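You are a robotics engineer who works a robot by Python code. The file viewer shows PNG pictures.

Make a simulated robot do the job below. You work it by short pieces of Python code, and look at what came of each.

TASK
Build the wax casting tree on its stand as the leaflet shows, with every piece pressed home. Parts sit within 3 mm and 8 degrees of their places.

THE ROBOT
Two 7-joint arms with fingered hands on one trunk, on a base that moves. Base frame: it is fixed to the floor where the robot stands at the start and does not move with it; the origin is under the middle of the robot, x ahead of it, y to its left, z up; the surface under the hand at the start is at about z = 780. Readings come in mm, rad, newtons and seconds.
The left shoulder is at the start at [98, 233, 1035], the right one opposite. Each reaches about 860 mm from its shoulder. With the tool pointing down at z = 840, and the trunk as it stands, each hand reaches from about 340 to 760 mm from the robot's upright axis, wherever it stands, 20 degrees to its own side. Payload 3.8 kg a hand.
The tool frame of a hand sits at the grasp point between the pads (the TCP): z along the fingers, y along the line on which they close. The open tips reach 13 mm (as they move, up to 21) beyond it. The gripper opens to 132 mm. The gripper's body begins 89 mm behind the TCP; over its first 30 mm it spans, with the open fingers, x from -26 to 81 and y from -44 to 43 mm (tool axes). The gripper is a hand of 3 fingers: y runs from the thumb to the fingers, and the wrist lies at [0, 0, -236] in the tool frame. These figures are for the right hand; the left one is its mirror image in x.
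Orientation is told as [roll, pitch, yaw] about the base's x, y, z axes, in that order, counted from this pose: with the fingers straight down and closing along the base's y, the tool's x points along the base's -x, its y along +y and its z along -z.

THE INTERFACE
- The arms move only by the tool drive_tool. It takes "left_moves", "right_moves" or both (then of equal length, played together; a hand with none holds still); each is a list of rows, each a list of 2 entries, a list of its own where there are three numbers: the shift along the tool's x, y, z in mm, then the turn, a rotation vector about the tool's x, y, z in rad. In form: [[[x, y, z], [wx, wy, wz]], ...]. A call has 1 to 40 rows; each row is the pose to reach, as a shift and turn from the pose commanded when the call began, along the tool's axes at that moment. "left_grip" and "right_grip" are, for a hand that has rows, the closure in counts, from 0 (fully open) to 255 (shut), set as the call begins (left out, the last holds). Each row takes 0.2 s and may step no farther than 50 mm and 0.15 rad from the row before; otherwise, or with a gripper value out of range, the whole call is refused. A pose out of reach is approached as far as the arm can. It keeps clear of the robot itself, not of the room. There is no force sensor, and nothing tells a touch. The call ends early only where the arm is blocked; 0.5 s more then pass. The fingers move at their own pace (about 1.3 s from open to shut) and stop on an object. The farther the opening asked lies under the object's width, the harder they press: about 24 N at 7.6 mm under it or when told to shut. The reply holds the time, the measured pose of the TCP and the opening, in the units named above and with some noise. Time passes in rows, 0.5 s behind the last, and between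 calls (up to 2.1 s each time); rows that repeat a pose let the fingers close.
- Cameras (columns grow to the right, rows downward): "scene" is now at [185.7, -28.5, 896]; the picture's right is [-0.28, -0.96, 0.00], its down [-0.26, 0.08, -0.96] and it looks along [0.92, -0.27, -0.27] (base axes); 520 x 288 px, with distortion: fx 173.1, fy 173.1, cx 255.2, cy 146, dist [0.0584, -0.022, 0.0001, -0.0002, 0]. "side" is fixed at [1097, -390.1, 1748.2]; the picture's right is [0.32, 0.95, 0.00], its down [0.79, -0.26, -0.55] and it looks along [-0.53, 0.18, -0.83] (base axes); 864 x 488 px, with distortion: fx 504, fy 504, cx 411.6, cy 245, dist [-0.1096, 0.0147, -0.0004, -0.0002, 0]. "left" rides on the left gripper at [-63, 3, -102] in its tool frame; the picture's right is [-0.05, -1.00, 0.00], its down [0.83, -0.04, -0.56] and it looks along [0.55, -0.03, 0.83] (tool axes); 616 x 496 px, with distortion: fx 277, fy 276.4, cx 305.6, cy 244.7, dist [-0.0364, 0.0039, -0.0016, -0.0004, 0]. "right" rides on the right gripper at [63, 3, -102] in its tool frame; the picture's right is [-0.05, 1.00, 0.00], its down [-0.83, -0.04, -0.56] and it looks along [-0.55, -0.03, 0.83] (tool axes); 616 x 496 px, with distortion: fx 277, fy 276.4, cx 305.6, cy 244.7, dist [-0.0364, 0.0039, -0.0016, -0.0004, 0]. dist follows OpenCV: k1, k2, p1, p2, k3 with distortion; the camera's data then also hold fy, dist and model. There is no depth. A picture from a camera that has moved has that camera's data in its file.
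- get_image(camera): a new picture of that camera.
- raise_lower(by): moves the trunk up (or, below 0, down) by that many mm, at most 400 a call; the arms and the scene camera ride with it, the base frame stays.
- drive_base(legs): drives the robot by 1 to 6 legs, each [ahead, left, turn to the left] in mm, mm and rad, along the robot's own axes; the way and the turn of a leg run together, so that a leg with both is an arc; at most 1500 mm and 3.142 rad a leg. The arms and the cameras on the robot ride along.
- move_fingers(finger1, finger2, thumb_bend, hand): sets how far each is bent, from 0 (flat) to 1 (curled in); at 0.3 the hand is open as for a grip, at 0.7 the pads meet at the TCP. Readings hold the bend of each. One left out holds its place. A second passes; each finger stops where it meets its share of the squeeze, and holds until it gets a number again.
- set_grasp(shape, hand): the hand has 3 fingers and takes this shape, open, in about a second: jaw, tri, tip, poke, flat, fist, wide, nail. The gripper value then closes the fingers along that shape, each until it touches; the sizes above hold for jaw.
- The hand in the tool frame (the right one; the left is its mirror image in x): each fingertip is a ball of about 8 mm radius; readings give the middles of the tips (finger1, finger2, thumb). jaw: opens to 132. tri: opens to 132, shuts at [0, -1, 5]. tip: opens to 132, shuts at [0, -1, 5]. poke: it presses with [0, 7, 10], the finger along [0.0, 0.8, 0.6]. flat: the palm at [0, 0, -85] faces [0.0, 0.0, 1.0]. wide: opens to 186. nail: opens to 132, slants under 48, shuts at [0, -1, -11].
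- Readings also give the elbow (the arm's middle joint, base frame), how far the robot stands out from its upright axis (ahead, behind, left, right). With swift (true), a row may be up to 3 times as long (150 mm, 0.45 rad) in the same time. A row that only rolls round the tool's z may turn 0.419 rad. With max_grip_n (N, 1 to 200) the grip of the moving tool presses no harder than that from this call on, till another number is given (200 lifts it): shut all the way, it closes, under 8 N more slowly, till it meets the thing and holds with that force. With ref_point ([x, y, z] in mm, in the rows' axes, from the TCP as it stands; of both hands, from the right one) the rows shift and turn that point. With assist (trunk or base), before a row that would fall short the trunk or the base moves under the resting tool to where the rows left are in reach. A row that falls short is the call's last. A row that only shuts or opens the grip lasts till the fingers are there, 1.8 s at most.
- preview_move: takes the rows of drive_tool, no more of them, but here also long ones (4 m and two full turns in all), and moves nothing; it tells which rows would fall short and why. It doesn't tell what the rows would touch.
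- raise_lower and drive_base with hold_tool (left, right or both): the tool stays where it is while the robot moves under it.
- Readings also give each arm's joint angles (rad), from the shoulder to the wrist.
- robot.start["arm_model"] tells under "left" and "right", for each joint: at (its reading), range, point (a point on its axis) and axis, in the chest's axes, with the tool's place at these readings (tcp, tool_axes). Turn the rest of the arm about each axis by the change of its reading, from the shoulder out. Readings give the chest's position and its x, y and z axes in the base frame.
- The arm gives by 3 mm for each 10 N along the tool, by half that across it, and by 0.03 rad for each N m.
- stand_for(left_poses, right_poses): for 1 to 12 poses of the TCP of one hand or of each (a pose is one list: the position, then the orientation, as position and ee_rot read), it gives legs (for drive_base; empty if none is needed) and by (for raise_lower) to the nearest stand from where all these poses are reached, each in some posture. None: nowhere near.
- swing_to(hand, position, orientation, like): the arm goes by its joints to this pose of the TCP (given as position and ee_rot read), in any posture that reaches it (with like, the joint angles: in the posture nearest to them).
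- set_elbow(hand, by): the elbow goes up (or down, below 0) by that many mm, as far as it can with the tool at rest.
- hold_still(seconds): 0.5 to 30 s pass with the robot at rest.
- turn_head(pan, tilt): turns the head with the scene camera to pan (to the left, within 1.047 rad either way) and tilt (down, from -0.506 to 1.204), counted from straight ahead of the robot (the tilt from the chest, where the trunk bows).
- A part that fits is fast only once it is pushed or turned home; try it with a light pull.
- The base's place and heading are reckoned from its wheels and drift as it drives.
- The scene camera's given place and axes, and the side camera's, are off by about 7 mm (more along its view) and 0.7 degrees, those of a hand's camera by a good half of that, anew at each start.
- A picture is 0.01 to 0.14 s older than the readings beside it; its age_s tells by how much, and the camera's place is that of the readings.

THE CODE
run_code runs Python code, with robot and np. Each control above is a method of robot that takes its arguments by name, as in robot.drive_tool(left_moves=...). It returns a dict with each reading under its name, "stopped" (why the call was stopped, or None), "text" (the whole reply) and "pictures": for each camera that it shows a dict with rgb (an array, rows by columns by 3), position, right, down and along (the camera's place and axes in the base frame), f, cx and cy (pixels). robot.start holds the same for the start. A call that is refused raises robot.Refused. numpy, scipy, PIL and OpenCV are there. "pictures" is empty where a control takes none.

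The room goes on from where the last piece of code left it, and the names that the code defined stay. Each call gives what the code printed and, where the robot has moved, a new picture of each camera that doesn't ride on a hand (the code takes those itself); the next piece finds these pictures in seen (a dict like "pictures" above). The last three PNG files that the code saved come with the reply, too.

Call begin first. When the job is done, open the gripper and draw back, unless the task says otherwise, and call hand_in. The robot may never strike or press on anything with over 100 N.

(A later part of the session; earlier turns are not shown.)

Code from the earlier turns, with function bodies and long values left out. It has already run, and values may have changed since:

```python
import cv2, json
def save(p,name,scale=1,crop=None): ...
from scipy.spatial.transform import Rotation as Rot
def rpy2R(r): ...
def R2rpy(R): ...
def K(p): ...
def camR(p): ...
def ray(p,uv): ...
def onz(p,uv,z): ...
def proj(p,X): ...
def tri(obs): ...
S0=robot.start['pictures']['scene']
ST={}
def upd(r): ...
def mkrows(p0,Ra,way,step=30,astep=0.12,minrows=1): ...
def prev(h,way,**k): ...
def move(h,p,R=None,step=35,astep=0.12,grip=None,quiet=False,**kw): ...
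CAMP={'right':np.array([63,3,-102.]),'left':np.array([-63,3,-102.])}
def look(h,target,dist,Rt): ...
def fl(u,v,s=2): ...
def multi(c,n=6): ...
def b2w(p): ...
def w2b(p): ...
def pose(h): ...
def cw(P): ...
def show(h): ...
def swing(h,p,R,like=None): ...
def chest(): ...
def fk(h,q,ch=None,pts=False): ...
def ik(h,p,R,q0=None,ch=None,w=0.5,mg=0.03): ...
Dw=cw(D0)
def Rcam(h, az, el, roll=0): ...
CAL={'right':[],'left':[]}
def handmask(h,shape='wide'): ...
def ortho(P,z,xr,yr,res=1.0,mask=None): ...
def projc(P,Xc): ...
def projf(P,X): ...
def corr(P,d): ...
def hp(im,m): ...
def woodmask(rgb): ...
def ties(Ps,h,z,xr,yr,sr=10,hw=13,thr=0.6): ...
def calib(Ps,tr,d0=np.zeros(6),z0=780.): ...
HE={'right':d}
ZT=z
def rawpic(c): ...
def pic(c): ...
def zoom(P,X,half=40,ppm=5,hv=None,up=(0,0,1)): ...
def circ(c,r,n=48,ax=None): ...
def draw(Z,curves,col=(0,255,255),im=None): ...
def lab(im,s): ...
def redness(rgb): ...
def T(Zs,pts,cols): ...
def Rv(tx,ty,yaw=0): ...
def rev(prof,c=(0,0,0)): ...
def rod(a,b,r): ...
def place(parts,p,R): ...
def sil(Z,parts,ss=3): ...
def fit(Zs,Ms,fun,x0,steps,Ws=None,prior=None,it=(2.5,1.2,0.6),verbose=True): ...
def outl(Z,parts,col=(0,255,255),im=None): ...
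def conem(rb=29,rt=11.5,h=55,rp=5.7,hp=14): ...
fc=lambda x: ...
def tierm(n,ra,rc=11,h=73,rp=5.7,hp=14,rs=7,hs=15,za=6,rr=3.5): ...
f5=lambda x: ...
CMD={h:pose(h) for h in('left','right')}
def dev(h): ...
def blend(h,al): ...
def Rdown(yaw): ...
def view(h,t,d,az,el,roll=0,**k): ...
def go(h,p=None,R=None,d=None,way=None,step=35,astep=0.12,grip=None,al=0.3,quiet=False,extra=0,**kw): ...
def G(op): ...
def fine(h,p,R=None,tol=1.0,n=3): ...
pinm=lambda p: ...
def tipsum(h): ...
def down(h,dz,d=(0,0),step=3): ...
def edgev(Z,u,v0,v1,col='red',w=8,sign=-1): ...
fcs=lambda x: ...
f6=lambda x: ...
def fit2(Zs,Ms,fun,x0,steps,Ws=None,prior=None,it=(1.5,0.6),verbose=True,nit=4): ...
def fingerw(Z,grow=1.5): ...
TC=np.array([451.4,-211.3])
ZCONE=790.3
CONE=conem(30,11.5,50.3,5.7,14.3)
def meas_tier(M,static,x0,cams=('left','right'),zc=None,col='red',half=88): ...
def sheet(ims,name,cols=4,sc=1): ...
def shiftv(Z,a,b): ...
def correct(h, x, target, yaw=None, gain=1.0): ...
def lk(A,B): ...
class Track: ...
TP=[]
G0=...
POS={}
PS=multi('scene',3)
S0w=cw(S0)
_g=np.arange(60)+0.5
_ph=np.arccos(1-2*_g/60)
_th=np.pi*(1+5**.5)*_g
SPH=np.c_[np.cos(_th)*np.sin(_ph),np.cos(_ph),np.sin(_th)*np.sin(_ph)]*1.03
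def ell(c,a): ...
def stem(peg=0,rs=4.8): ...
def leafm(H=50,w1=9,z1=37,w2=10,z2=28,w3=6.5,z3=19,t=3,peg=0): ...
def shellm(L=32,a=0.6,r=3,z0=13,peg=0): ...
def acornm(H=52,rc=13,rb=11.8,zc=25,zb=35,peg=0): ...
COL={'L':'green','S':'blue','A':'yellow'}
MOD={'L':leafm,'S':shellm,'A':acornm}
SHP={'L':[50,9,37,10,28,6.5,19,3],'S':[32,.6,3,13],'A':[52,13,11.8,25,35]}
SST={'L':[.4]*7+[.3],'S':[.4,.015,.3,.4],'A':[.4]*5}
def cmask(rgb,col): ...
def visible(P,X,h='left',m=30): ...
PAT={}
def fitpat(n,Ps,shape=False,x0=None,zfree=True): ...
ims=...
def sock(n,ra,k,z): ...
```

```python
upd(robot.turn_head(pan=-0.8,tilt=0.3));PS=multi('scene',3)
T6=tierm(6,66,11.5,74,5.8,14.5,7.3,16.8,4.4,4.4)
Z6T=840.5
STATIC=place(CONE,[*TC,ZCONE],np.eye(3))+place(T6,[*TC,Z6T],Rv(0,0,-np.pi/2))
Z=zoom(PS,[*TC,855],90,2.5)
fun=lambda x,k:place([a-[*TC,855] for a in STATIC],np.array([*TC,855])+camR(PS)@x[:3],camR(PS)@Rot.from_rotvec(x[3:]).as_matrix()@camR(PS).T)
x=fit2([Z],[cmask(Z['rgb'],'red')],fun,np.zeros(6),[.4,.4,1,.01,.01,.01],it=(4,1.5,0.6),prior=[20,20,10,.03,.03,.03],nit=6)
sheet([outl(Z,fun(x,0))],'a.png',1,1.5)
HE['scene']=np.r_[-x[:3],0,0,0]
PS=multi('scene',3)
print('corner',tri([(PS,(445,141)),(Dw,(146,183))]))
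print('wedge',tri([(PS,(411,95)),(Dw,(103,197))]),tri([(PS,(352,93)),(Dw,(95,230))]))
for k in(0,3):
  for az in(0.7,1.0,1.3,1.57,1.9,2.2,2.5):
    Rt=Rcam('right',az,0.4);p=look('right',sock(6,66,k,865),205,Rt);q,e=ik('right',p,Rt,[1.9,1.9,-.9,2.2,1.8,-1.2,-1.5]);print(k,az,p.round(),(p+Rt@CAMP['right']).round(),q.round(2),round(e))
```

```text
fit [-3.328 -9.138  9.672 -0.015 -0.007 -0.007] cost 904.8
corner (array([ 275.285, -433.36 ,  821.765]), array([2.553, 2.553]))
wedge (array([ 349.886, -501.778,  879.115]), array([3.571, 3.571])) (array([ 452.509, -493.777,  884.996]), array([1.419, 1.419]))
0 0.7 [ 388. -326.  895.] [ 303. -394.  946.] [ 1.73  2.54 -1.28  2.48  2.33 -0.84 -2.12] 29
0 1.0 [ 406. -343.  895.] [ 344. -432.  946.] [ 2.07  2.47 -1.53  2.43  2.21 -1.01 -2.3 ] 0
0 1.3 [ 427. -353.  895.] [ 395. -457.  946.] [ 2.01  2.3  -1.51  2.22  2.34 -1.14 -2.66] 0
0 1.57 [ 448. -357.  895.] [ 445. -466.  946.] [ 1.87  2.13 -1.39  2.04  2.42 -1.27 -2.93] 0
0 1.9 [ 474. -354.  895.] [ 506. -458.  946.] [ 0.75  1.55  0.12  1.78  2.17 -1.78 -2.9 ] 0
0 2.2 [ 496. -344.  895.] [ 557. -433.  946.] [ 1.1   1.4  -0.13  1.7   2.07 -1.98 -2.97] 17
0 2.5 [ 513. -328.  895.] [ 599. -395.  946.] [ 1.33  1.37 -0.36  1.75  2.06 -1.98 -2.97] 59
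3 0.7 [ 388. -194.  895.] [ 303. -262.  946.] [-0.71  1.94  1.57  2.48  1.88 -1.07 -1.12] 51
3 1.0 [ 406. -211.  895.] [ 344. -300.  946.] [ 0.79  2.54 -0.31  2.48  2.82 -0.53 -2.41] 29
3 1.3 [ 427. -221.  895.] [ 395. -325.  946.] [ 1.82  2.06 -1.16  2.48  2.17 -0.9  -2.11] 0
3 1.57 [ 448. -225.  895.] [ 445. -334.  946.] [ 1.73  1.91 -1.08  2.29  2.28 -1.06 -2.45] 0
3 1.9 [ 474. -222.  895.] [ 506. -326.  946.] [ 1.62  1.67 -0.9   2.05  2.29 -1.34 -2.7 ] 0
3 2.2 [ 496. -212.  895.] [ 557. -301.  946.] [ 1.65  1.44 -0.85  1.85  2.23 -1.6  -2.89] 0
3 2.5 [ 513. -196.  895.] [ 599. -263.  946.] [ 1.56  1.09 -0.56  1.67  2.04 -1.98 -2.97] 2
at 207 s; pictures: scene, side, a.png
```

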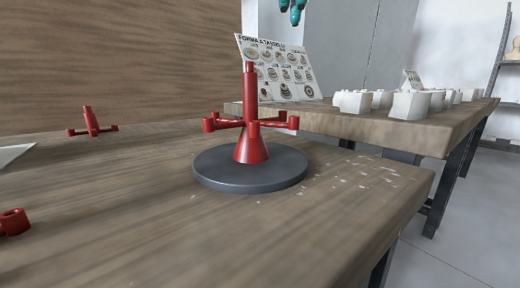

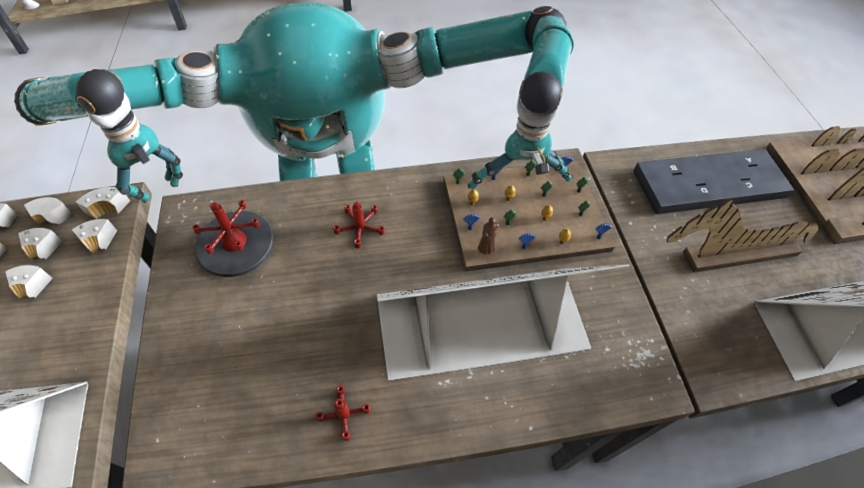

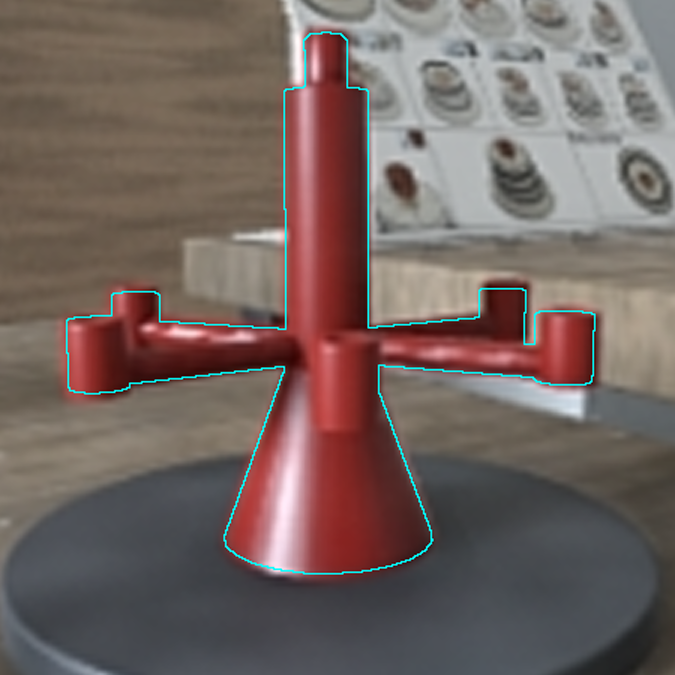

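```python
def seg(a,b,r,n=None):
    a=np.array(a,float);b=np.array(b,float);n=n or max(2,int(np.linalg.norm(b-a)/max(r*0.6,3))+1)
    return np.c_[np.linspace(a,b,n),np.full(n,r)]
def handsph(h,op,wide=False):
    S=[]
    for x,s in((12,1),(-12,1),(0,-1)):
        b=np.array([29.,-89]);t=np.array([101,-14.]) if wide else np.array([op/2+8.5,5.]);d=np.linalg.norm(t-b);l1,l2=54,53
        a=min((l1*l1-l2*l2+d*d)/(2*d),l1);u=(t-b)/d;n=np.array([u[1],-u[0]]);k=b+a*u+n*np.sqrt(max(l1*l1-a*a,0))
        if s<0 and not wide:k=k+[3,-3]
        v=(t-k)/np.linalg.norm(t-k);j=k+(t-k)*0.64+np.array([v[1],-v[0]])*(4 if s>0 else 0)
        f=lambda p:[x,s*p[0],p[1]]
        S+=[seg(f(b),f(k),11),seg(f(k),f(j),9.5),seg(f(j),f(t),8.3)]
    S+=[seg((0,-17,-116),(0,17,-116),30),seg((0,0,-135),(0,0,-236),36),np.array([[0,0,-236,48],[68,3,-112,24.]]),seg((25,3,-125),(68,3,-118),14)]
    S=np.concatenate(S)
    if h=='left':S[:,0]*=-1
    return S
def wsph(h,p,R,op=10,wide=False):
    S=handsph(h,op,wide);return np.c_[S[:,:3]@R.T+p,S[:,3]]
def patsph(k,p,yaw=-np.pi/2):
    u=np.array([np.cos(yaw),np.sin(yaw),0]);p=np.array(p,float);z=np.array([0,0,1.])
    if k=='L':return np.r_[seg(p,p+48*z,4.5),seg(p+30*z-10*u,p+30*z+10*u,4.5),seg(p+39*z-8*u,p+39*z+8*u,4.5)]
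    if k=='S':return np.r_[seg(p,p+45*z,4.5),seg(p+14*z,p+42*z+16*u,4.5),seg(p+14*z,p+42*z-16*u,4.5),seg(p+44*z-12*u,p+44*z+12*u,4.5)]
    if k=='A':return np.r_[seg(p,p+50*z,3),seg(p+25*z,p+36*z,12.5)]
    return np.r_[seg(p+10*z,p+100*z,21),seg(p+100*z,p+122*z,10)]
def tiersph(n,ra,z,c=None,yaw=-np.pi/2,h=74):
    c=TC if c is None else c;S=[seg((*c,z+6),(*c,z+h-6),11),seg((*c,z+h),(*c,z+h+11),6)]
    for k in range(n):
        a=yaw+2*np.pi*k/n;e=(c[0]+ra*np.cos(a),c[1]+ra*np.sin(a));S+=[seg((*c,z+4),(*e,z+4),4.5),seg((*e,z+4),(*e,z+12),7.5)]
    return np.concatenate(S)
OB={n:patsph(n[0],PAT[n][:3],PAT[n][3]) for n in PAT}
OB['F']=patsph('F',[560,361,801]);OB['t6']=tiersph(6,66,Z6T);OB['t5']=tiersph(5,55,ZT,(438.3,84),-0.146)
OB['wedges']=np.concatenate([seg((330,y,850),(700,y,850),40) for y in(-505,-560,-620)])
def gap(A,B): return (np.linalg.norm(A[:,None,:3]-B[None,:,:3],axis=2)-A[:,None,3]-B[None,:,3]).min()
def clear(S,skip=(),extra={},n=3):
    o={k:gap(S,v) for k,v in {**OB,**extra}.items() if k not in skip};o=sorted(o.items(),key=lambda a:a[1])[:n]
    return [(k,round(float(v))) for k,v in o]
GZ={'L':31,'S':36,'A':30}
for n in PAT:print(n,clear(wsph('left',PAT[n][:3]+[0,0,GZ[n[0]]+5],Rdown(PAT[n][3]+np.pi),24 if n[0]!='A' else 40),[n]))
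def locate(n,h='left'):
    P=multi(h,2);k=n[0];Z=zoom(P,PAT[n][:3]+[0,0,28],34,4)
    fun=lambda x,i:place(MOD[k](*SHP[k]),x[:3],Rv(0,0,x[3]))
    x=fit2([Z],[cmask(Z['rgb'],COL[k])],fun,PAT[n],[.3,.3,0,0 if k=='A' else .02],[fingerw(Z) if k!='L' else np.ones(Z['rgb'].shape[:2],np.float32)],it=(1.5,0.6),verbose=False)
    return x,outl(Z,fun(x,0))
go('left',d=[0,0,40]);upd(robot.set_grasp(shape='jaw',hand='left'))
n='L2';Rg=Rdown(PAT[n][3]+np.pi)
go('left',[400,480,980],Rg,grip=G(26))
go('left',PAT[n][:3]+[0,0,80],Rg,step=25);x,im1=locate(n);print(x)
tp=np.array([*x[:2],801+GZ['L']+5])+0.4*Rg[:,1]
go('left',tp,Rg,step=12);fine('left',tp,Rg);x,im2=locate(n);print(x,Rg.T@(x[:3]-pose('left')[0]))
sheet([im1,im2,pic('left')['rgb']],'a.png')
```

```text
L1 [('A1', 21), ('S1', 54), ('S3', 77)]
L2 [('L3', 24), ('S2', 53), ('S1', 54)]
L3 [('L2', 18), ('A3', 21), ('S2', 39)]
L4 [('S2', 18), ('L5', 23), ('L3', 58)]
L5 [('L4', 17), ('S5', 19), ('L3', 47)]
L6 [('A2', 14), ('S4', 19), ('F', 41)]
S1 [('A2', 24), ('L1', 58), ('L2', 59)]
S2 [('L4', 25), ('L2', 57), ('L3', 60)]
S3 [('F', -7), ('A1', 15), ('L6', 60)]
S4 [('L6', 18), ('A3', 47), ('F', 50)]
S5 [('L5', 18), ('A4', 60), ('L4', 78)]
A1 [('L1', 13), ('S3', 14), ('S1', 35)]
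A2 [('S1', 13), ('L6', 18), ('L2', 43)]
A3 [('L3', 12), ('A4', 17), ('A2', 44)]
A4 [('A3', 9), ('L5', 43), ('S4', 55)]
l cmd [488.8 429.1 983.1] dev [ 0.2 -2.   0. ] [-1. -1.  2.] open 185.4 q [ 2.25  1.94 -1.32  1.84 -1.23  1.84 -1.08]
l cmd [400. 480. 980.] dev [-0.6  1.  -0.9] [2. 1. 0.] open 26.9 q [ 2.24  2.24 -1.33  1.96 -1.21  1.88  0.29]
l cmd [346.4 514.7 881. ] dev [ 2.5  0.2 -1.5] [-1. -0. -2.] open 26.9 q [ 2.13  2.48 -1.58  2.11 -1.32  1.58  0.1 ]
[346.513 514.995 801.     -1.575]
l cmd [346.1 515.  837. ] dev [ 0.4  0.6 -0.5] [ 1.  0. -2.] open 26.9 q [ 2.1   2.48 -1.7   2.14 -1.38  1.44  0.1 ]
 fine l [346.6 515.6 836.5] err [ 0.4  0.6 -0.5] [-0.    -0.001  1.575]
[347.431 513.483 801.     -1.568] [ 2.146 -0.861 35.5  ]
at 214 s; pictures: scene, side, a.png
```

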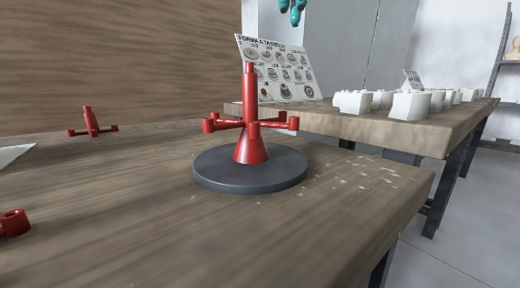

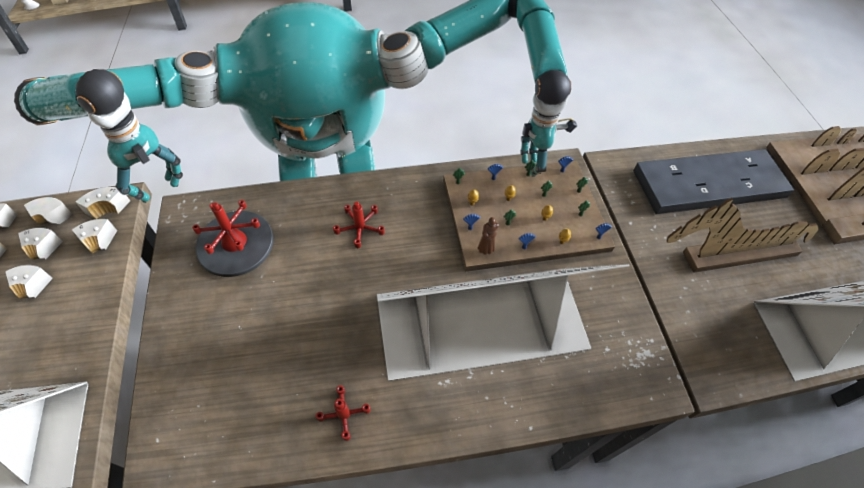

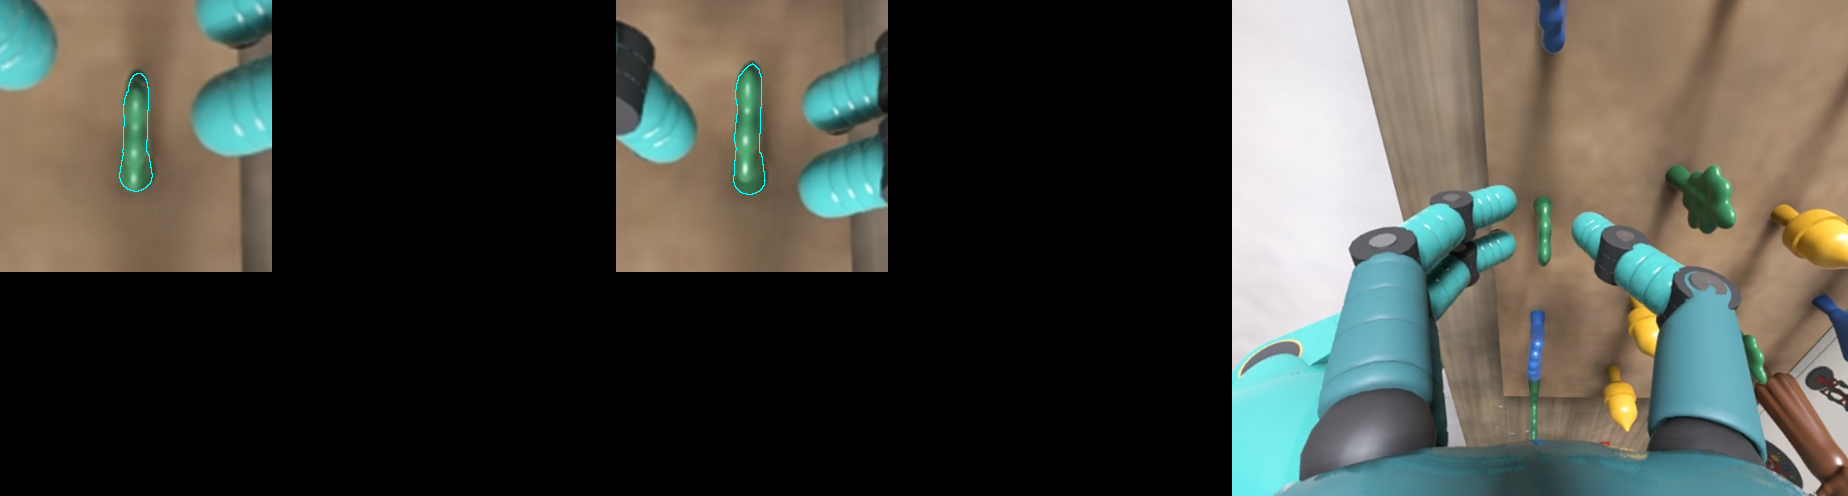

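```python
MT={}
for h in('left','right'):
    ts=[];rs_=[]
    for P in CAL[h]:
        q=corr(P,HE[h]);p,Rt=P['tool'];ts.append(Rt.T@(q['position']-p));rs_.append(Rt.T@camR(q))
    m=Rot.from_matrix(rs_).mean();MT[h]=(np.mean(ts,0),m.as_matrix());print(h,MT[h][0],np.std(ts,0),(Rot.from_matrix(rs_)*m.inv()).as_rotvec().std(0)*1000)
def setcam(P,p,Rt,h):
    q=dict(P);q['position']=p+Rt@MT[h][0];q['right'],q['down'],q['along']=(Rt@MT[h][1]).T;return q
def pic(c):
    P=corr(rawpic(c),HE[c]);P['cam']=c
    if c in('left','right'):
        P['tool']=pose(c);P['given']=(P['position'],camR(P));P=setcam(P,*P['tool'],c)
    return P
x,im2=locate(n);e=Rg.T@(x[:3]-pose('left')[0]);print(x,e)
go('left',d=Rg@np.array([e[0],e[1]+0.4,0])*0.8,al=0)
x,im2=locate(n);e=Rg.T@(x[:3]-pose('left')[0]);print(x,e)
go('left',grip=255,max_grip_n=14,al=0);print(ST['left_fingertips']);P3=pic('left')
for dz in(-4,-4,-6,-10):down('left',dz)
P4=pic('left')
sheet([P['rgb'][130:330,200:420] for P in(P3,P4)],'a.png',2,3.5)
```

```text
left [ -65.022    5.427 -106.19 ] [0.748 0.827 0.718] [1.217 1.303 1.298]
right [  65.377   -1.997 -107.818] [0.848 0.864 0.719] [1.15  1.166 1.084]
[347.431 513.857 801.     -1.569] [ 1.771 -0.863 35.5  ]
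l cmd [346.6 513.8 836.8] dev [ 0.8 -0.   0.4] [ 1.  0. -1.] open 26.9 q [ 2.1   2.48 -1.7   2.15 -1.38  1.44  0.1 ]
[347.489 513.615 801.     -1.565] [ 0.143 -0.052 36.2  ]
l cmd [346.6 513.8 836.8] dev [ 0.6 -0.1  0.3] [ 1.  0. -1.] open 2.7 q [ 2.1   2.48 -1.7   2.15 -1.38  1.44  0.1 ]
[[-11.6, 9.2, 4.9], [11.8, 9.0, 4.5], [0.4, -9.2, 2.9]]
cmd z 840.8 meas [346.2 515.3 841. ] dev [-0.4  1.6  0.2] rot [ 2. -1.  2.] open 3.3 [ 9.2  4.9  7.8  4.8 -9.2  2.9]
cmd z 844.8 meas [347.  515.5 845.6] dev [0.4 1.7 0.8] rot [-0. -2.  1.] open 3.3 [ 9.2  4.9  7.8  4.8 -9.2  2.9]
cmd z 850.8 meas [346.8 514.2 851.1] dev [0.2 0.4 0.3] rot [-0. -2.  1.] open 3.3 [ 9.2  4.9  7.8  4.8 -9.2  2.9]
cmd z 860.8 meas [345.7 514.3 860.9] dev [-0.9  0.6  0.1] rot [-2. -2.  1.] open 3.3 [ 9.2  4.9  7.8  4.8 -9.2  2.9]
at 220 s; pictures: scene, side, a.png
```

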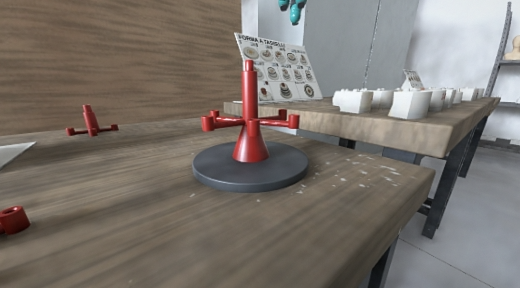

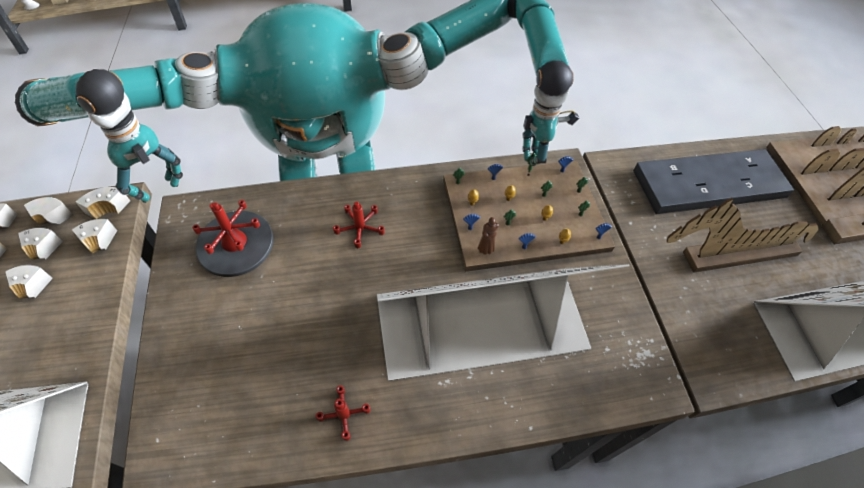

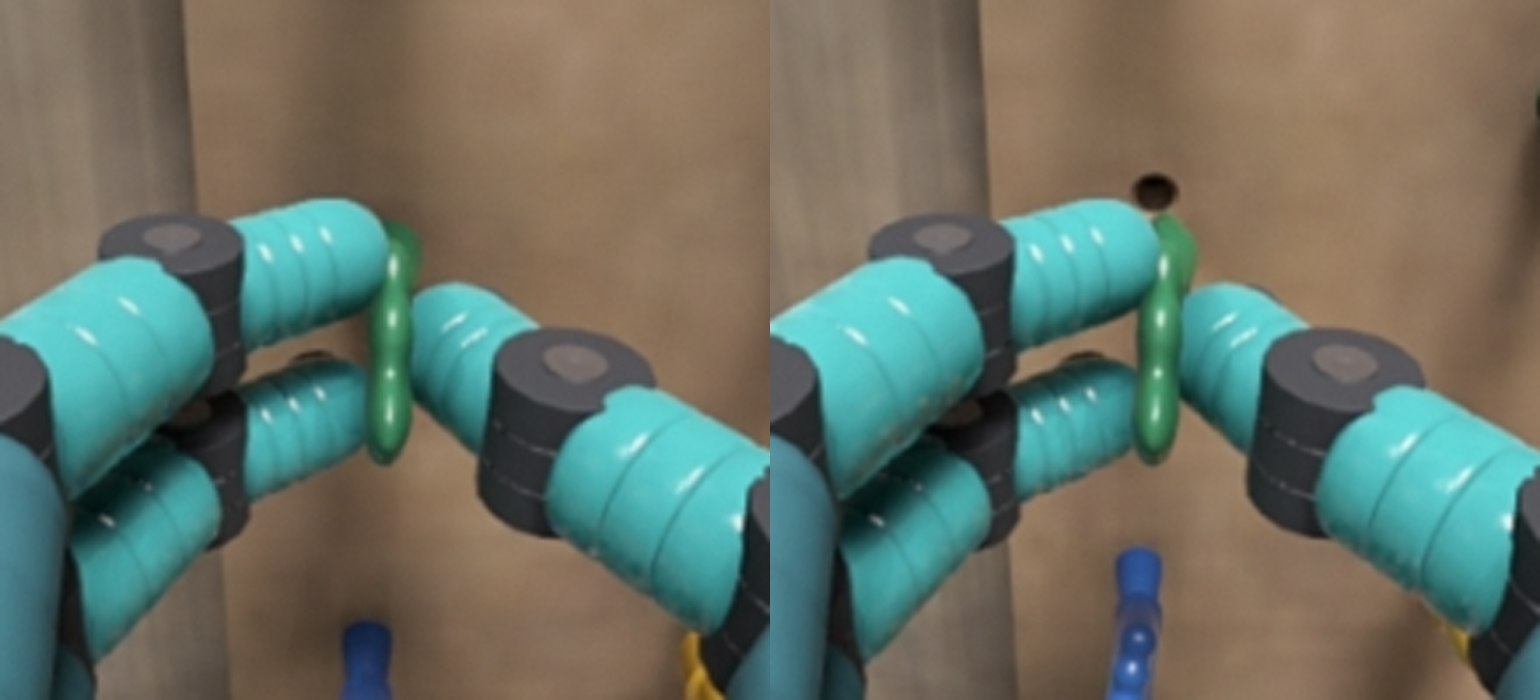

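```python
del OB[n]
def obspose(s,az,D=230,el=0.4):
    Rt=Rcam('right',az,el);return look('right',s+[0,0,12],D,Rt),Rt
def pathclear(h,way,op,wide,extra={},skip=()):
    p0,Ra=CMD[h];rows=mkrows(p0,Ra,way,20,0.1);w=[]
    for s_,r_ in rows:
        p=p0+Ra@np.array(s_);w.append(clear(wsph(h,p,Ra@Rot.from_rotvec(r_).as_matrix(),op,wide),skip,extra,1)[0]+(p.round(),))
    return min(w,key=lambda a:a[1])
s=sock(6,66,3,857)
for az in(1.15,1.25,1.95):
  for D in(230,260):
    p,Rt=obspose(s,az,D);q,e=ik('right',p,Rt,[1.9,1.9,-.9,2.2,1.8,-1.2,-1.5])
    print(az,D,p.round(),q.round(2),round(e),clear(wsph('right',p,Rt,0,True),extra={'holder':wsph('left',s+[0,0,36],Rdown(1.57))}))
```

```text
1.15 230 [ 406. -237.  909.] [ 1.01  2.53 -0.55  2.48  2.83 -0.65 -2.63] 11 [('t6', 65), ('holder', 79), ('wedges', 134)]
1.15 260 [ 394. -262.  921.] [ 1.25  2.54 -0.76  2.48  2.76 -0.77 -2.62] 9 [('t6', 76), ('holder', 102), ('wedges', 122)]
1.25 230 [ 415. -242.  909.] [ 1.41  2.27 -0.8   2.48  2.43 -0.81 -2.32] 0 [('t6', 61), ('holder', 80), ('wedges', 127)]
1.25 260 [ 406. -267.  921.] [ 2.02  2.27 -1.31  2.47  2.3  -1.04 -2.26] 0 [('t6', 82), ('holder', 103), ('wedges', 115)]
1.95 230 [ 486. -242.  909.] [ 1.63  1.67 -0.88  1.95  2.32 -1.45 -2.79] 0 [('t6', 65), ('holder', 88), ('wedges', 127)]
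1.95 260 [ 495. -268.  921.] [ 1.64  1.69 -0.88  1.87  2.34 -1.52 -2.86] 0 [('t6', 80), ('holder', 111), ('wedges', 115)]
at 220 s; pictures: none, as the robot has not moved
```

```python
upd(robot.set_grasp(shape='wide',hand='right'))
p,Rt=obspose(s,1.28,240);way=[(p+[0,-30,70],Rt),(p,Rt)];print(pathclear('right',way,0,True))
go('right',way=way,step=25)
RP=Rdown(np.pi/2)
way=[(CMD['left'][0]*[1,1,0]+[30,0,950],RP),([440,330,970],RP),([s[0],s[1]+40,975],RP),([s[0],s[1],945],RP)]
print(pathclear('left',way,4,False,{'obs':wsph('right',p,Rt,0,True)}))
go('left',way=way,step=35)
go('left',[s[0],s[1],918],RP,step=12);fine('left',[s[0],s[1],918],RP)
Ps=[multi(c,3) for c in('right','left','scene')]
sheet([zoom(P,s+[0,0,25],48,6)['rgb'] for P in Ps],'a.png')
```

```text
('t6', 68, array([ 415., -251.,  913.]))
r cmd [ 415.3 -251.3  912.8] dev [-0.7  2.8 -1.4] [-4. -1.  0.] open 184.0 q [ 1.89  2.19 -1.2   2.47  2.28 -0.97 -2.23]
('t6', 43, array([ 451., -145.,  945.]))
l cmd [ 451.4 -145.3  945. ] dev [-0.8  1.7  1. ] [2. 0. 6.] open 3.0 q [ 2.51  0.44 -1.33  1.55 -1.18  1.6   1.68]
l cmd [ 451.4 -145.3  918. ] dev [-0.5  0.1 -0.3] [-2. -1. -3.] open 3.0 q [ 2.47  0.43 -1.36  1.58 -1.22  1.55  1.69]
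 fine l [ 450.9 -145.2  917.7] err [-0.5  0.1 -0.3] [-0.001  0.002  1.568]
at 230 s; pictures: scene, side, a.png
```

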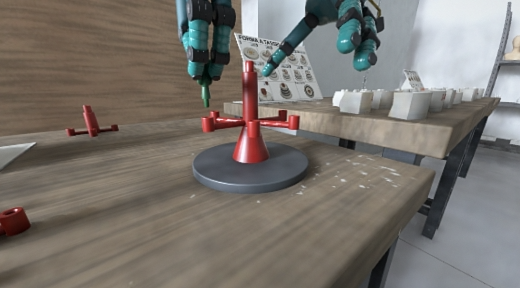

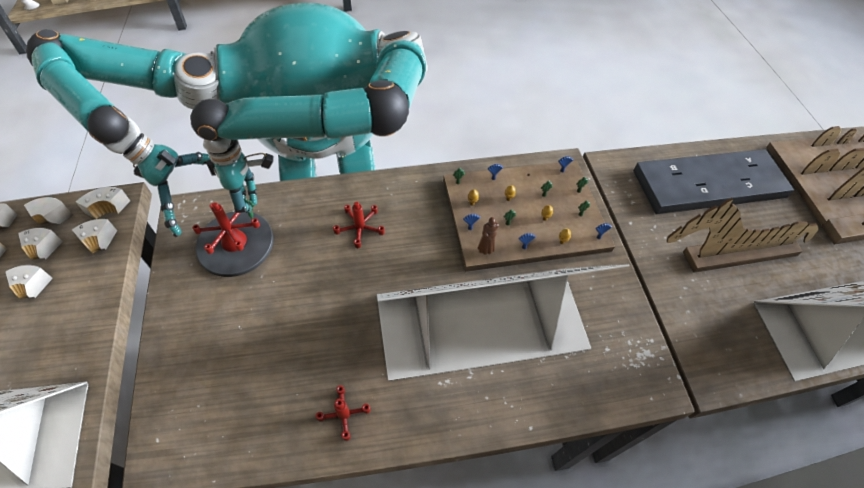

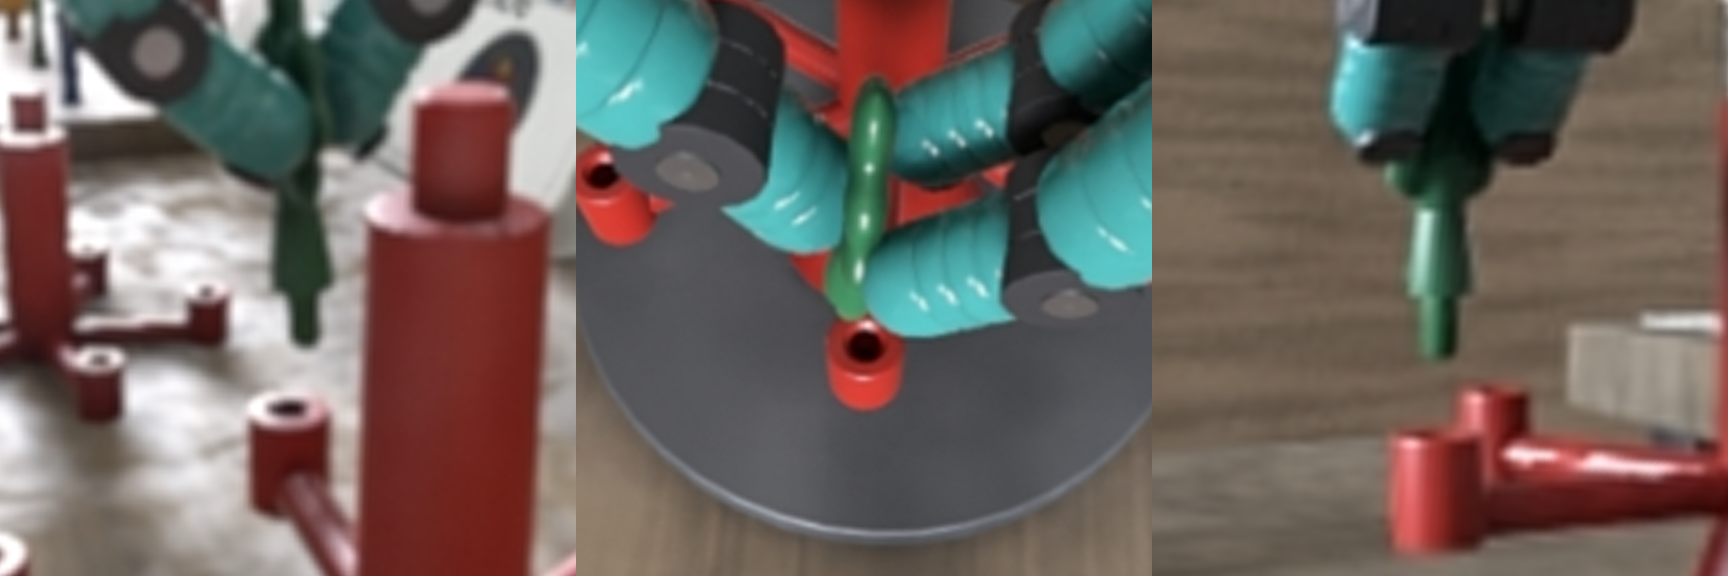

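```python
def fingerw(Z,grow=1.0):
    a=cv2.GaussianBlur(Z['rgb'],(0,0),1).astype(float);r,g,b=a[...,0],a[...,1],a[...,2]
    m=((g>1.2*r+2)&(b>1.15*r+2)&(b<1.22*g)&(b>0.84*g))|((a.max(2)<62)&(r<1.25*g)&(b>0.88*g)&(b<1.3*g)&(g<1.25*r+3))
    k=int(0.8*Z['ppm'])*2+1;m=cv2.morphologyEx(m.astype(np.uint8),cv2.MORPH_OPEN,cv2.getStructuringElement(cv2.MORPH_ELLIPSE,(k,k)));k=int(grow*Z['ppm'])*2+1
    return 1-cv2.dilate(m,cv2.getStructuringElement(cv2.MORPH_ELLIPSE,(k,k))).astype(np.float32)
def dil(m,r): k=int(r)*2+1;return cv2.dilate(m.astype(np.float32),cv2.getStructuringElement(cv2.MORPH_ELLIPSE,(k,k)))
def stem(peg=0,rs=4.8): return rev([(rs,0,3.5,14)]+([(2.1,-peg,2.7,-peg+.7),(2.7,-peg+.7,2.7,0)] if peg else []))
PEG=10.3;PLACED=[]
def nearparts(Z,parts,X,lim):
    o=[]
    for a in parts:
        uv=projf(Z,a)[0];h,w=Z['rgb'].shape[:2]
        if uv[:,0].max()>-20 and uv[:,0].min()<w+20 and uv[:,1].max()>-20 and uv[:,1].min()<h+20:o.append(a)
    return o
def regview(P,s,half=15,sig=None):
    # shift the camera so that the socket in the picture matches the model
    for hf,its in((half+8,(2.5,)),(half,(1.2,0.5))):
        Z=zoom(P,s-[0,0,6],hf,4);parts=nearparts(Z,STATIC,s,0)
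        oth=np.maximum.reduce([cmask(Z['rgb'],c) for c in('green','blue','yellow')])>0.4
        oth=cv2.morphologyEx(oth.astype(np.uint8),cv2.MORPH_OPEN,np.ones((5,5)))
        W=fingerw(Z)*(1-dil(oth,5))*dil(sil(Z,parts)>0.5,(5 if hf>half else 2.5)*4)
        fun=lambda x,k:[a+shiftv(Z,*x) for a in parts]
        x=fit2([Z],[cmask(Z['rgb'],'red')],fun,[0,0],[.3,.3],[W],prior=[3,3],it=its,verbose=False)
        P=dict(P);P['position']=P['position']-shiftv(Z,*x)
    return P
def meas_pat(k,s,x0,cams=('right','left','scene'),name='a.png',free=(1,1,1,1,1,1),prior=(10,10,10,.3,.3,.1),Ps=None,verbose=True,peg=PEG,nf=2):
    Ps=[regview(P,s) for P in(Ps or[multi(c,nf) for c in cams])]
    Zs=[zoom(P,[s[0],s[1],x0[2]+14],26,4,hv=42) for P in Ps];Ws=[];Ms=[]
    for Z in Zs:
        D=np.linalg.norm(np.array(x0[:2])-Z['position'][:2]);front=[a for a in STATIC+PLACED if np.linalg.norm(a.mean(0)[:2]-Z['position'][:2])<D-9 and a[:,2].max()>s[2]-3]
        W=fingerw(Z,0.6)*(1-dil(sil(Z,front)>0.3,4))
        back=[a for a in PLACED if np.linalg.norm(a.mean(0)[:2]-Z['position'][:2])>=D-9 and abs(a[:,2].mean()-x0[2]-20)<36]
        W*=1-dil(sil(Z,back)>0.3,6)
        M=cmask(Z['rgb'],COL[k])
        W*=dil(sil(Z,place(MOD[k](*SHP[k],peg=peg),x0[:3],Rv(*x0[3:6])))>0.5,6*4)
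        Ws.append(W);Ms.append(M)
    mod=MOD[k](*SHP[k],peg=peg);fun=lambda x,i:place(mod,x[:3],Rv(*x[3:6]))
    x=fit2(Zs,Ms,fun,x0,np.array([.3,.3,.3,.012,.012,.03 if k!='A' else 0])*free,Ws,prior=prior,it=(1.5,0.5),verbose=False)
    ims=[]
    for Z,W in zip(Zs,Ws):
        Z2=zoom(dict(Z),Z['X'],26,7,hv=42);im=outl(Z2,fun(x,0),(255,255,255));im=draw(Z2,[circ(s,3.2),circ(s,7.2)],(0,255,255),im)
        ims.append(im)
    if name:sheet(ims,name)
    tip=x[:3]+Rv(*x[3:6])@[0,0,-peg]
    if verbose:print('  tip-socket',(tip-s).round(2),'collar',(x[:3]-s).round(2),'lean deg',np.degrees(x[3:5]).round(1),'yaw %.1f'%np.degrees(x[5]))
    return x,ims
x,_=meas_pat('L',s,[s[0]+1.5,s[1],881,0,0,-np.pi/2],Ps=Ps)
```

```text
tip-socket [ 2.35 -0.73 15.79] collar [ 1.74 -0.5  26.07] lean deg [-3.4  1.3] yaw -91.7
at 230 s; pictures: a.png
```

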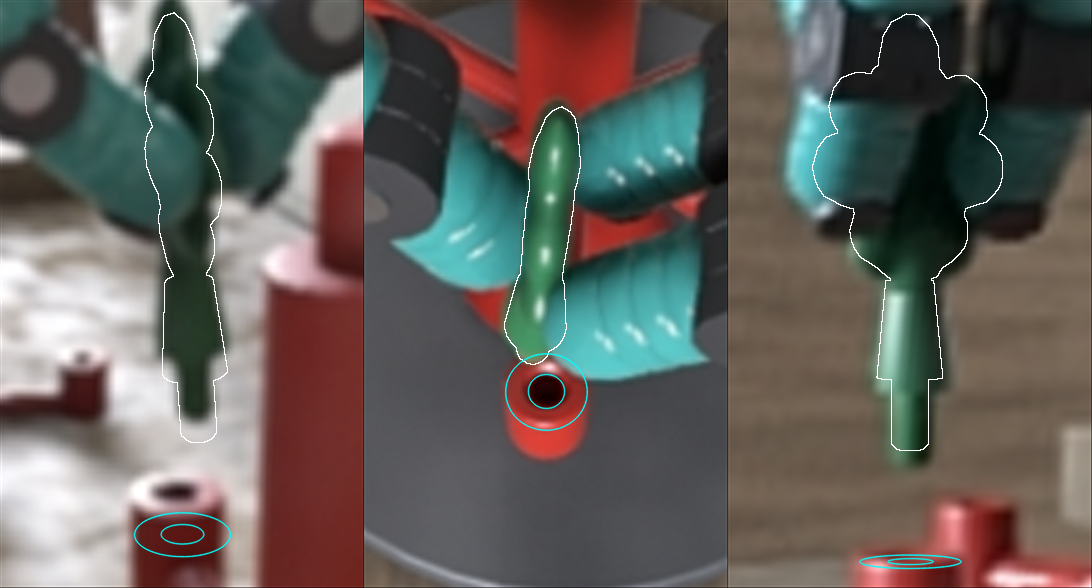

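```python
def regview(P,s,dbg=None):
    for hf,ppm,its,stp,pr,dl in((55,2,(3,1.2),[.4,.4],[3,3],6),(14,4,(0.6,),[.3,.3],[1,.05 if P['cam']!=HOLD else .5],2.5)):
        Z=zoom(P,s-[0,0,8] if hf<20 else (s+[*TC,s[2]])/2-[0,0,10],hf,ppm,hv=hf if hf>20 else (9 if P['cam']!=HOLD else 12));parts=nearparts(Z,STATIC,s,0)
        oth=np.maximum.reduce([cmask(Z['rgb'],c) for c in('green','blue','yellow')])>0.4
        oth=cv2.morphologyEx(oth.astype(np.uint8),cv2.MORPH_OPEN,np.ones((ppm+1,ppm+1)))
        glare=(Z['rgb'].min(2)>130)&(sil(Z,parts)>0.5)&(Z['rgb'][...,0].astype(int)>Z['rgb'][...,1].astype(int)+12)
        W=fingerw(Z)*(1-dil(oth,1.2*ppm))*dil(sil(Z,parts)>0.5,dl*ppm)
        fun=lambda x,k:[a+shiftv(Z,*x) for a in parts]
        M=cmask(Z['rgb'],'red');M=np.maximum(M,cv2.morphologyEx(M,cv2.MORPH_CLOSE,np.ones((3,3*ppm))))
        x=fit2([Z],[M],fun,[0,0],stp,[W],prior=pr,it=its,verbose=False)
        if dbg is not None:dbg.append(outl(Z,fun(x,0)));print(P['cam'],x)
        P=dict(P);P['position']=P['position']-shiftv(Z,*x)
    return P
HOLD='left'
def meas_pat(k,s,x0,cams=('right','left','scene'),name='a.png',free=(1,1,1,1,1,1),prior=(10,10,10,.3,.3,.1),Ps=None,verbose=True,peg=PEG,nf=2):
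    global LASTP
    LASTP=Ps or[multi(c,nf) for c in cams];Ps=[regview(P,s) for P in LASTP];x0=np.array(x0,float)
    Zs=[zoom(P,[s[0],s[1],x0[2]+10],26,4,hv=42) for P in Ps];Ws=[];Ms=[];n=len(Zs);mod=MOD[k](*SHP[k],peg=peg)
    for Z in Zs:
        D=np.linalg.norm(x0[:2]-Z['position'][:2]);front=[a for a in STATIC+PLACED if np.linalg.norm(a.mean(0)[:2]-Z['position'][:2])<D-9 and a[:,2].max()>s[2]-3]
        W=fingerw(Z,0.6)*(1-dil(sil(Z,front)>0.3,4))
        back=[a for a in PLACED if np.linalg.norm(a.mean(0)[:2]-Z['position'][:2])>=D-9 and abs(a[:,2].mean()-s[2]-25)<30]
        W*=1-dil(sil(Z,back)>0.3,6)
        W*=dil(sil(Z,place(mod,x0[:3],Rv(*x0[3:6])))>0.5,6*4)
        Ws.append(W);Ms.append(cmask(Z['rgb'],COL[k]))
    fun=lambda x,i:place(mod,x[:3]+Zs[i]['down']*x[6+i],Rv(*x[3:6]))
    x=fit2(Zs,Ms,fun,np.r_[x0,np.zeros(n)],np.r_[np.array([.3,.3,.3,.012,.012,.03 if k!='A' else 0])*free,[.3]*n],Ws,prior=list(prior)+[0.25]*n,it=(1.5,0.5),verbose=False)
    ims=[]
    for i,(Z,W) in enumerate(zip(Zs,Ws)):
        Z2=zoom(dict(Z),Z['X'],26,7,hv=42);im=outl(Z2,fun(x,i),(255,255,255));im=draw(Z2,[circ(s,3.2),circ(s,7.2)],(0,255,255),im)
        ims.append(im)
    if name:sheet(ims,name)
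    tip=x[:3]+Rv(*x[3:6])@[0,0,-peg]
    if verbose:print('  tip-socket',(tip-s).round(2),'collar',(x[:3]-s).round(2),'lean deg',np.degrees(x[3:5]).round(1),'yaw %.1f'%np.degrees(x[5]),x[6:].round(1))
    return x[:6],ims
dbg=[]
for P in Ps:regview(P,s,dbg)
sheet(dbg,'b.png',6,1.4)
x,_=meas_pat('L',s,[s[0]+1.5,s[1],881,0,0,-np.pi/2],Ps=Ps)
```

```text
right [0.677 0.078]
right [0.318 0.034]
left [0.235 0.974]
left [ 0.021 -0.152]
scene [0.041 0.23 ]
scene [-0.296  0.016]
  tip-socket [ 2.12 -0.43 15.08] collar [ 1.57 -0.25 25.37] lean deg [-3.  1.] yaw -92.9 [-0.5 -0.6  0.7]
at 230 s; pictures: b.png, a.png
```

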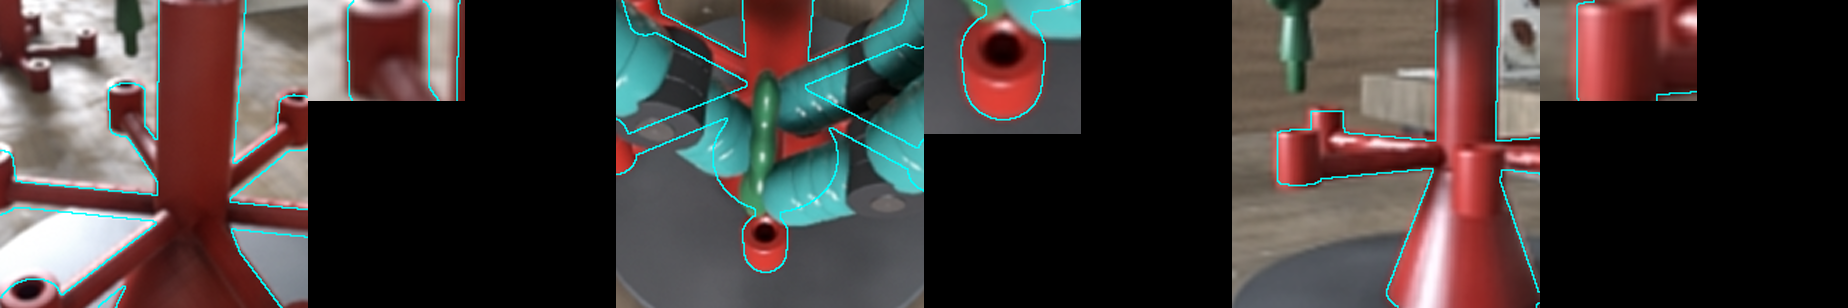

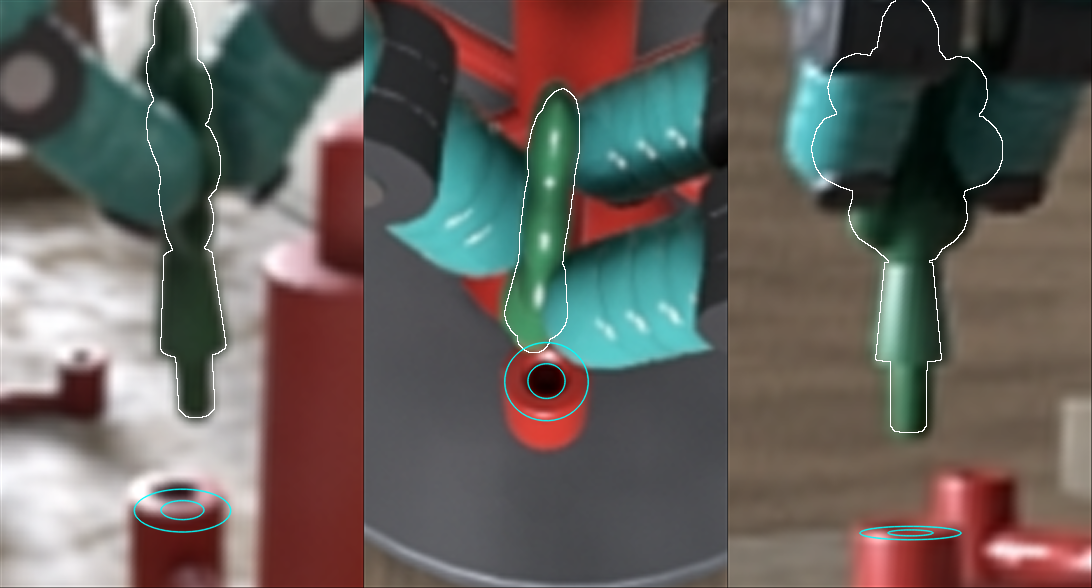

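```python
HS=18
T6=tierm(6,66,11.3,74,5.7,14.5,7.1,HS,4.4,4.2)
STATIC=place(CONE,[*TC,ZCONE],np.eye(3))+place(T6,[*TC,Z6T],Rv(0,0,-np.pi/2))
def regview(P,s,dbg=None):
    for hf,ppm,its,stp,pr,dl in((55,2,(3,1.2),[.4,.4],[3,3],6),(14,4,(0.6,),[.3,.3],[1,.05 if P['cam']!=HOLD else .5],2.2)):
        Z=zoom(P,s-[0,0,8] if hf<20 else (s+[*TC,s[2]])/2-[0,0,10],hf,ppm,hv=hf if hf>20 else (7 if P['cam']!=HOLD else 12));parts=nearparts(Z,STATIC,s,0)
        oth=np.maximum.reduce([cmask(Z['rgb'],c) for c in('green','blue','yellow')])>0.4
        oth=cv2.morphologyEx(oth.astype(np.uint8),cv2.MORPH_OPEN,np.ones((ppm+1,ppm+1)))
        W=fingerw(Z)*(1-dil(oth,1.2*ppm))
        if hf>20:W*=dil(sil(Z,parts)>0.5,dl*ppm)
        else:
            own=[a for a in parts if np.linalg.norm(a.mean(0)-(s-[0,0,9]))<4];rest=[a for a in parts if np.linalg.norm(a.mean(0)-(s-[0,0,9]))>=4]
            W*=dil(sil(Z,own)>0.5,dl*ppm)*(1-dil(sil(Z,rest)>0.5,1.2*ppm))
        fun=lambda x,k:[a+shiftv(Z,*x) for a in parts]
        M=cmask(Z['rgb'],'red');M=np.maximum(M,cv2.morphologyEx(M,cv2.MORPH_CLOSE,np.ones((3,3*ppm))))
        x=fit2([Z],[M],fun,[0,0],stp,[W],prior=pr,it=its,verbose=False)
        if dbg is not None:dbg.append(outl(Z,fun(x,0)));print(P['cam'],x)
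        P=dict(P);P['position']=P['position']-shiftv(Z,*x)
    return P
s=sock(6,66,3,Z6T+HS)
x,_=meas_pat('L',s,x,Ps=Ps)
correct('left',x,s+[0,0,PEG+4],-np.pi/2)
x,_=meas_pat('L',s,[*(s+[0,0,PEG+4]),0,0,-np.pi/2])
```

```text
tip-socket [ 2.46 -0.64 13.27] collar [ 1.86 -0.49 23.55] lean deg [-3.3  0.8] yaw -92.0 [-0.3 -0.7  0.4]
l cmd [ 451.5 -145.3  908.7] dev [ 0.1 -0.5  2. ] [-3. -3. -1.] open 3.0 q [ 2.44  0.41 -1.36  1.54 -1.19  1.56  1.69]
  tip-socket [ 0.3  -0.55  5.01] collar [ 0.31 -0.57 15.31] lean deg [ 0.1 -0.1] yaw -92.1 [-0.6 -0.6  0.7]
at 231 s; pictures: scene, side, a.png
```

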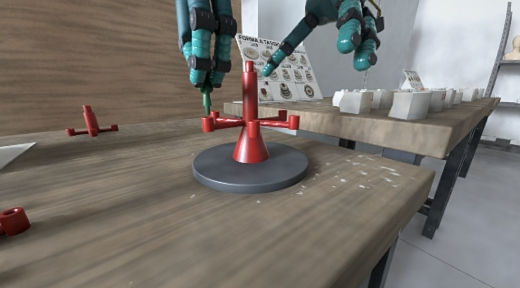

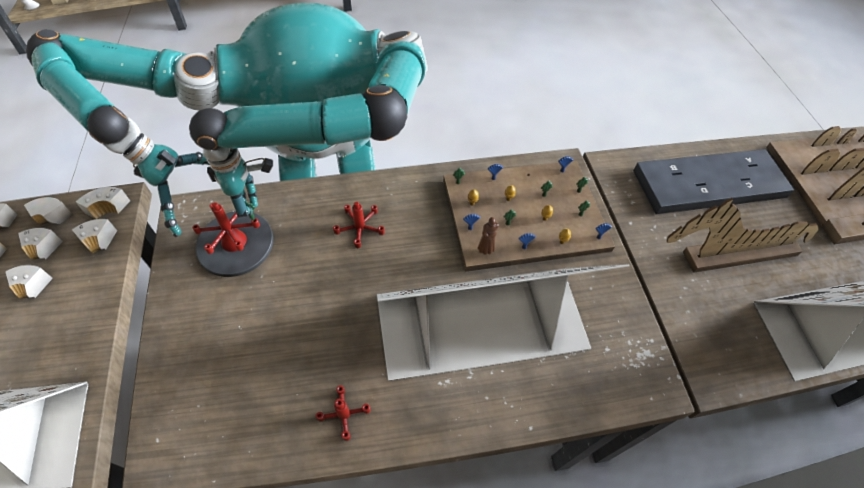

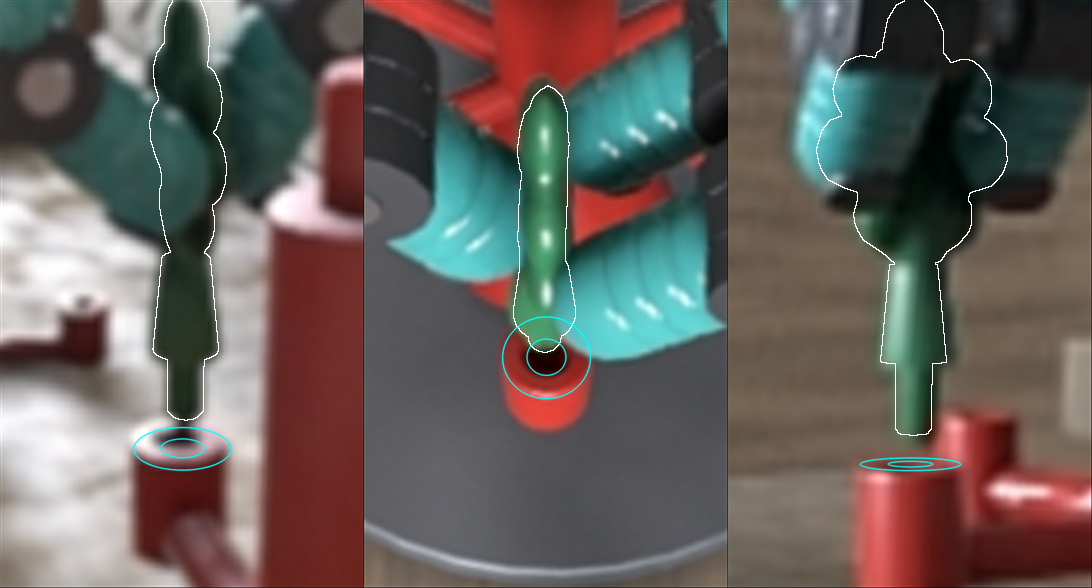

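```python
down('left',2,(-0.5,0.9));ims=[]
for dz in(3,3,3,2,2,2,2):
    down('left',dz);ims.append(np.vstack([zoom(pic(c),s+[0,0,6],16,8,hv=22)['rgb'] for c in('right','scene')]))
    if dev('left')[0][2]>4.5:break
sheet(ims,'a.png',7)
```

```text
cmd z 906.7 meas [ 451.4 -144.8  907.7] dev [ 0.4 -0.4  1. ] rot [-2. -1. -1.] open 3.0 [ 7.7  5.6  7.8  4.8 -9.2  2.9]
cmd z 903.7 meas [ 452.  -144.5  904.4] dev [ 1.  -0.1  0.7] rot [-4. -1. -1.] open 3.0 [ 7.7  5.6  7.8  4.8 -9.2  2.9]
cmd z 900.7 meas [ 451.8 -143.1  902.6] dev [0.8 1.3 1.9] rot [-4. -1. -1.] open 3.0 [ 7.7  5.6  7.8  4.8 -9.2  2.9]
cmd z 897.7 meas [ 451.4 -144.2  899.3] dev [0.4 0.2 1.6] rot [-4. -0. -1.] open 3.0 [ 7.7  5.6  7.8  4.8 -9.2  2.9]
cmd z 895.7 meas [ 450.6 -144.7  897.1] dev [-0.4 -0.3  1.4] rot [-4. -0. -1.] open 3.0 [ 7.7  5.6  7.8  4.8 -9.2  2.9]
cmd z 893.7 meas [ 453.9 -144.3  895.2] dev [2.9 0.1 1.5] rot [-4. -0. -1.] open 3.0 [ 7.7  5.6  7.8  4.8 -9.2  2.9]
cmd z 891.7 meas [ 452.5 -142.7  894.2] dev [1.6 1.7 2.5] rot [-4. -1. -1.] open 3.0 [ 7.7  5.6  7.8  4.8 -9.2  2.9]
cmd z 889.7 meas [ 452.5 -142.6  893.7] dev [1.5 1.8 4. ] rot [-4. -1. -1.] open 3.5 [ 7.7  5.6  7.8  4.8 -9.2  2.9]
at 235 s; pictures: scene, side, a.png
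```

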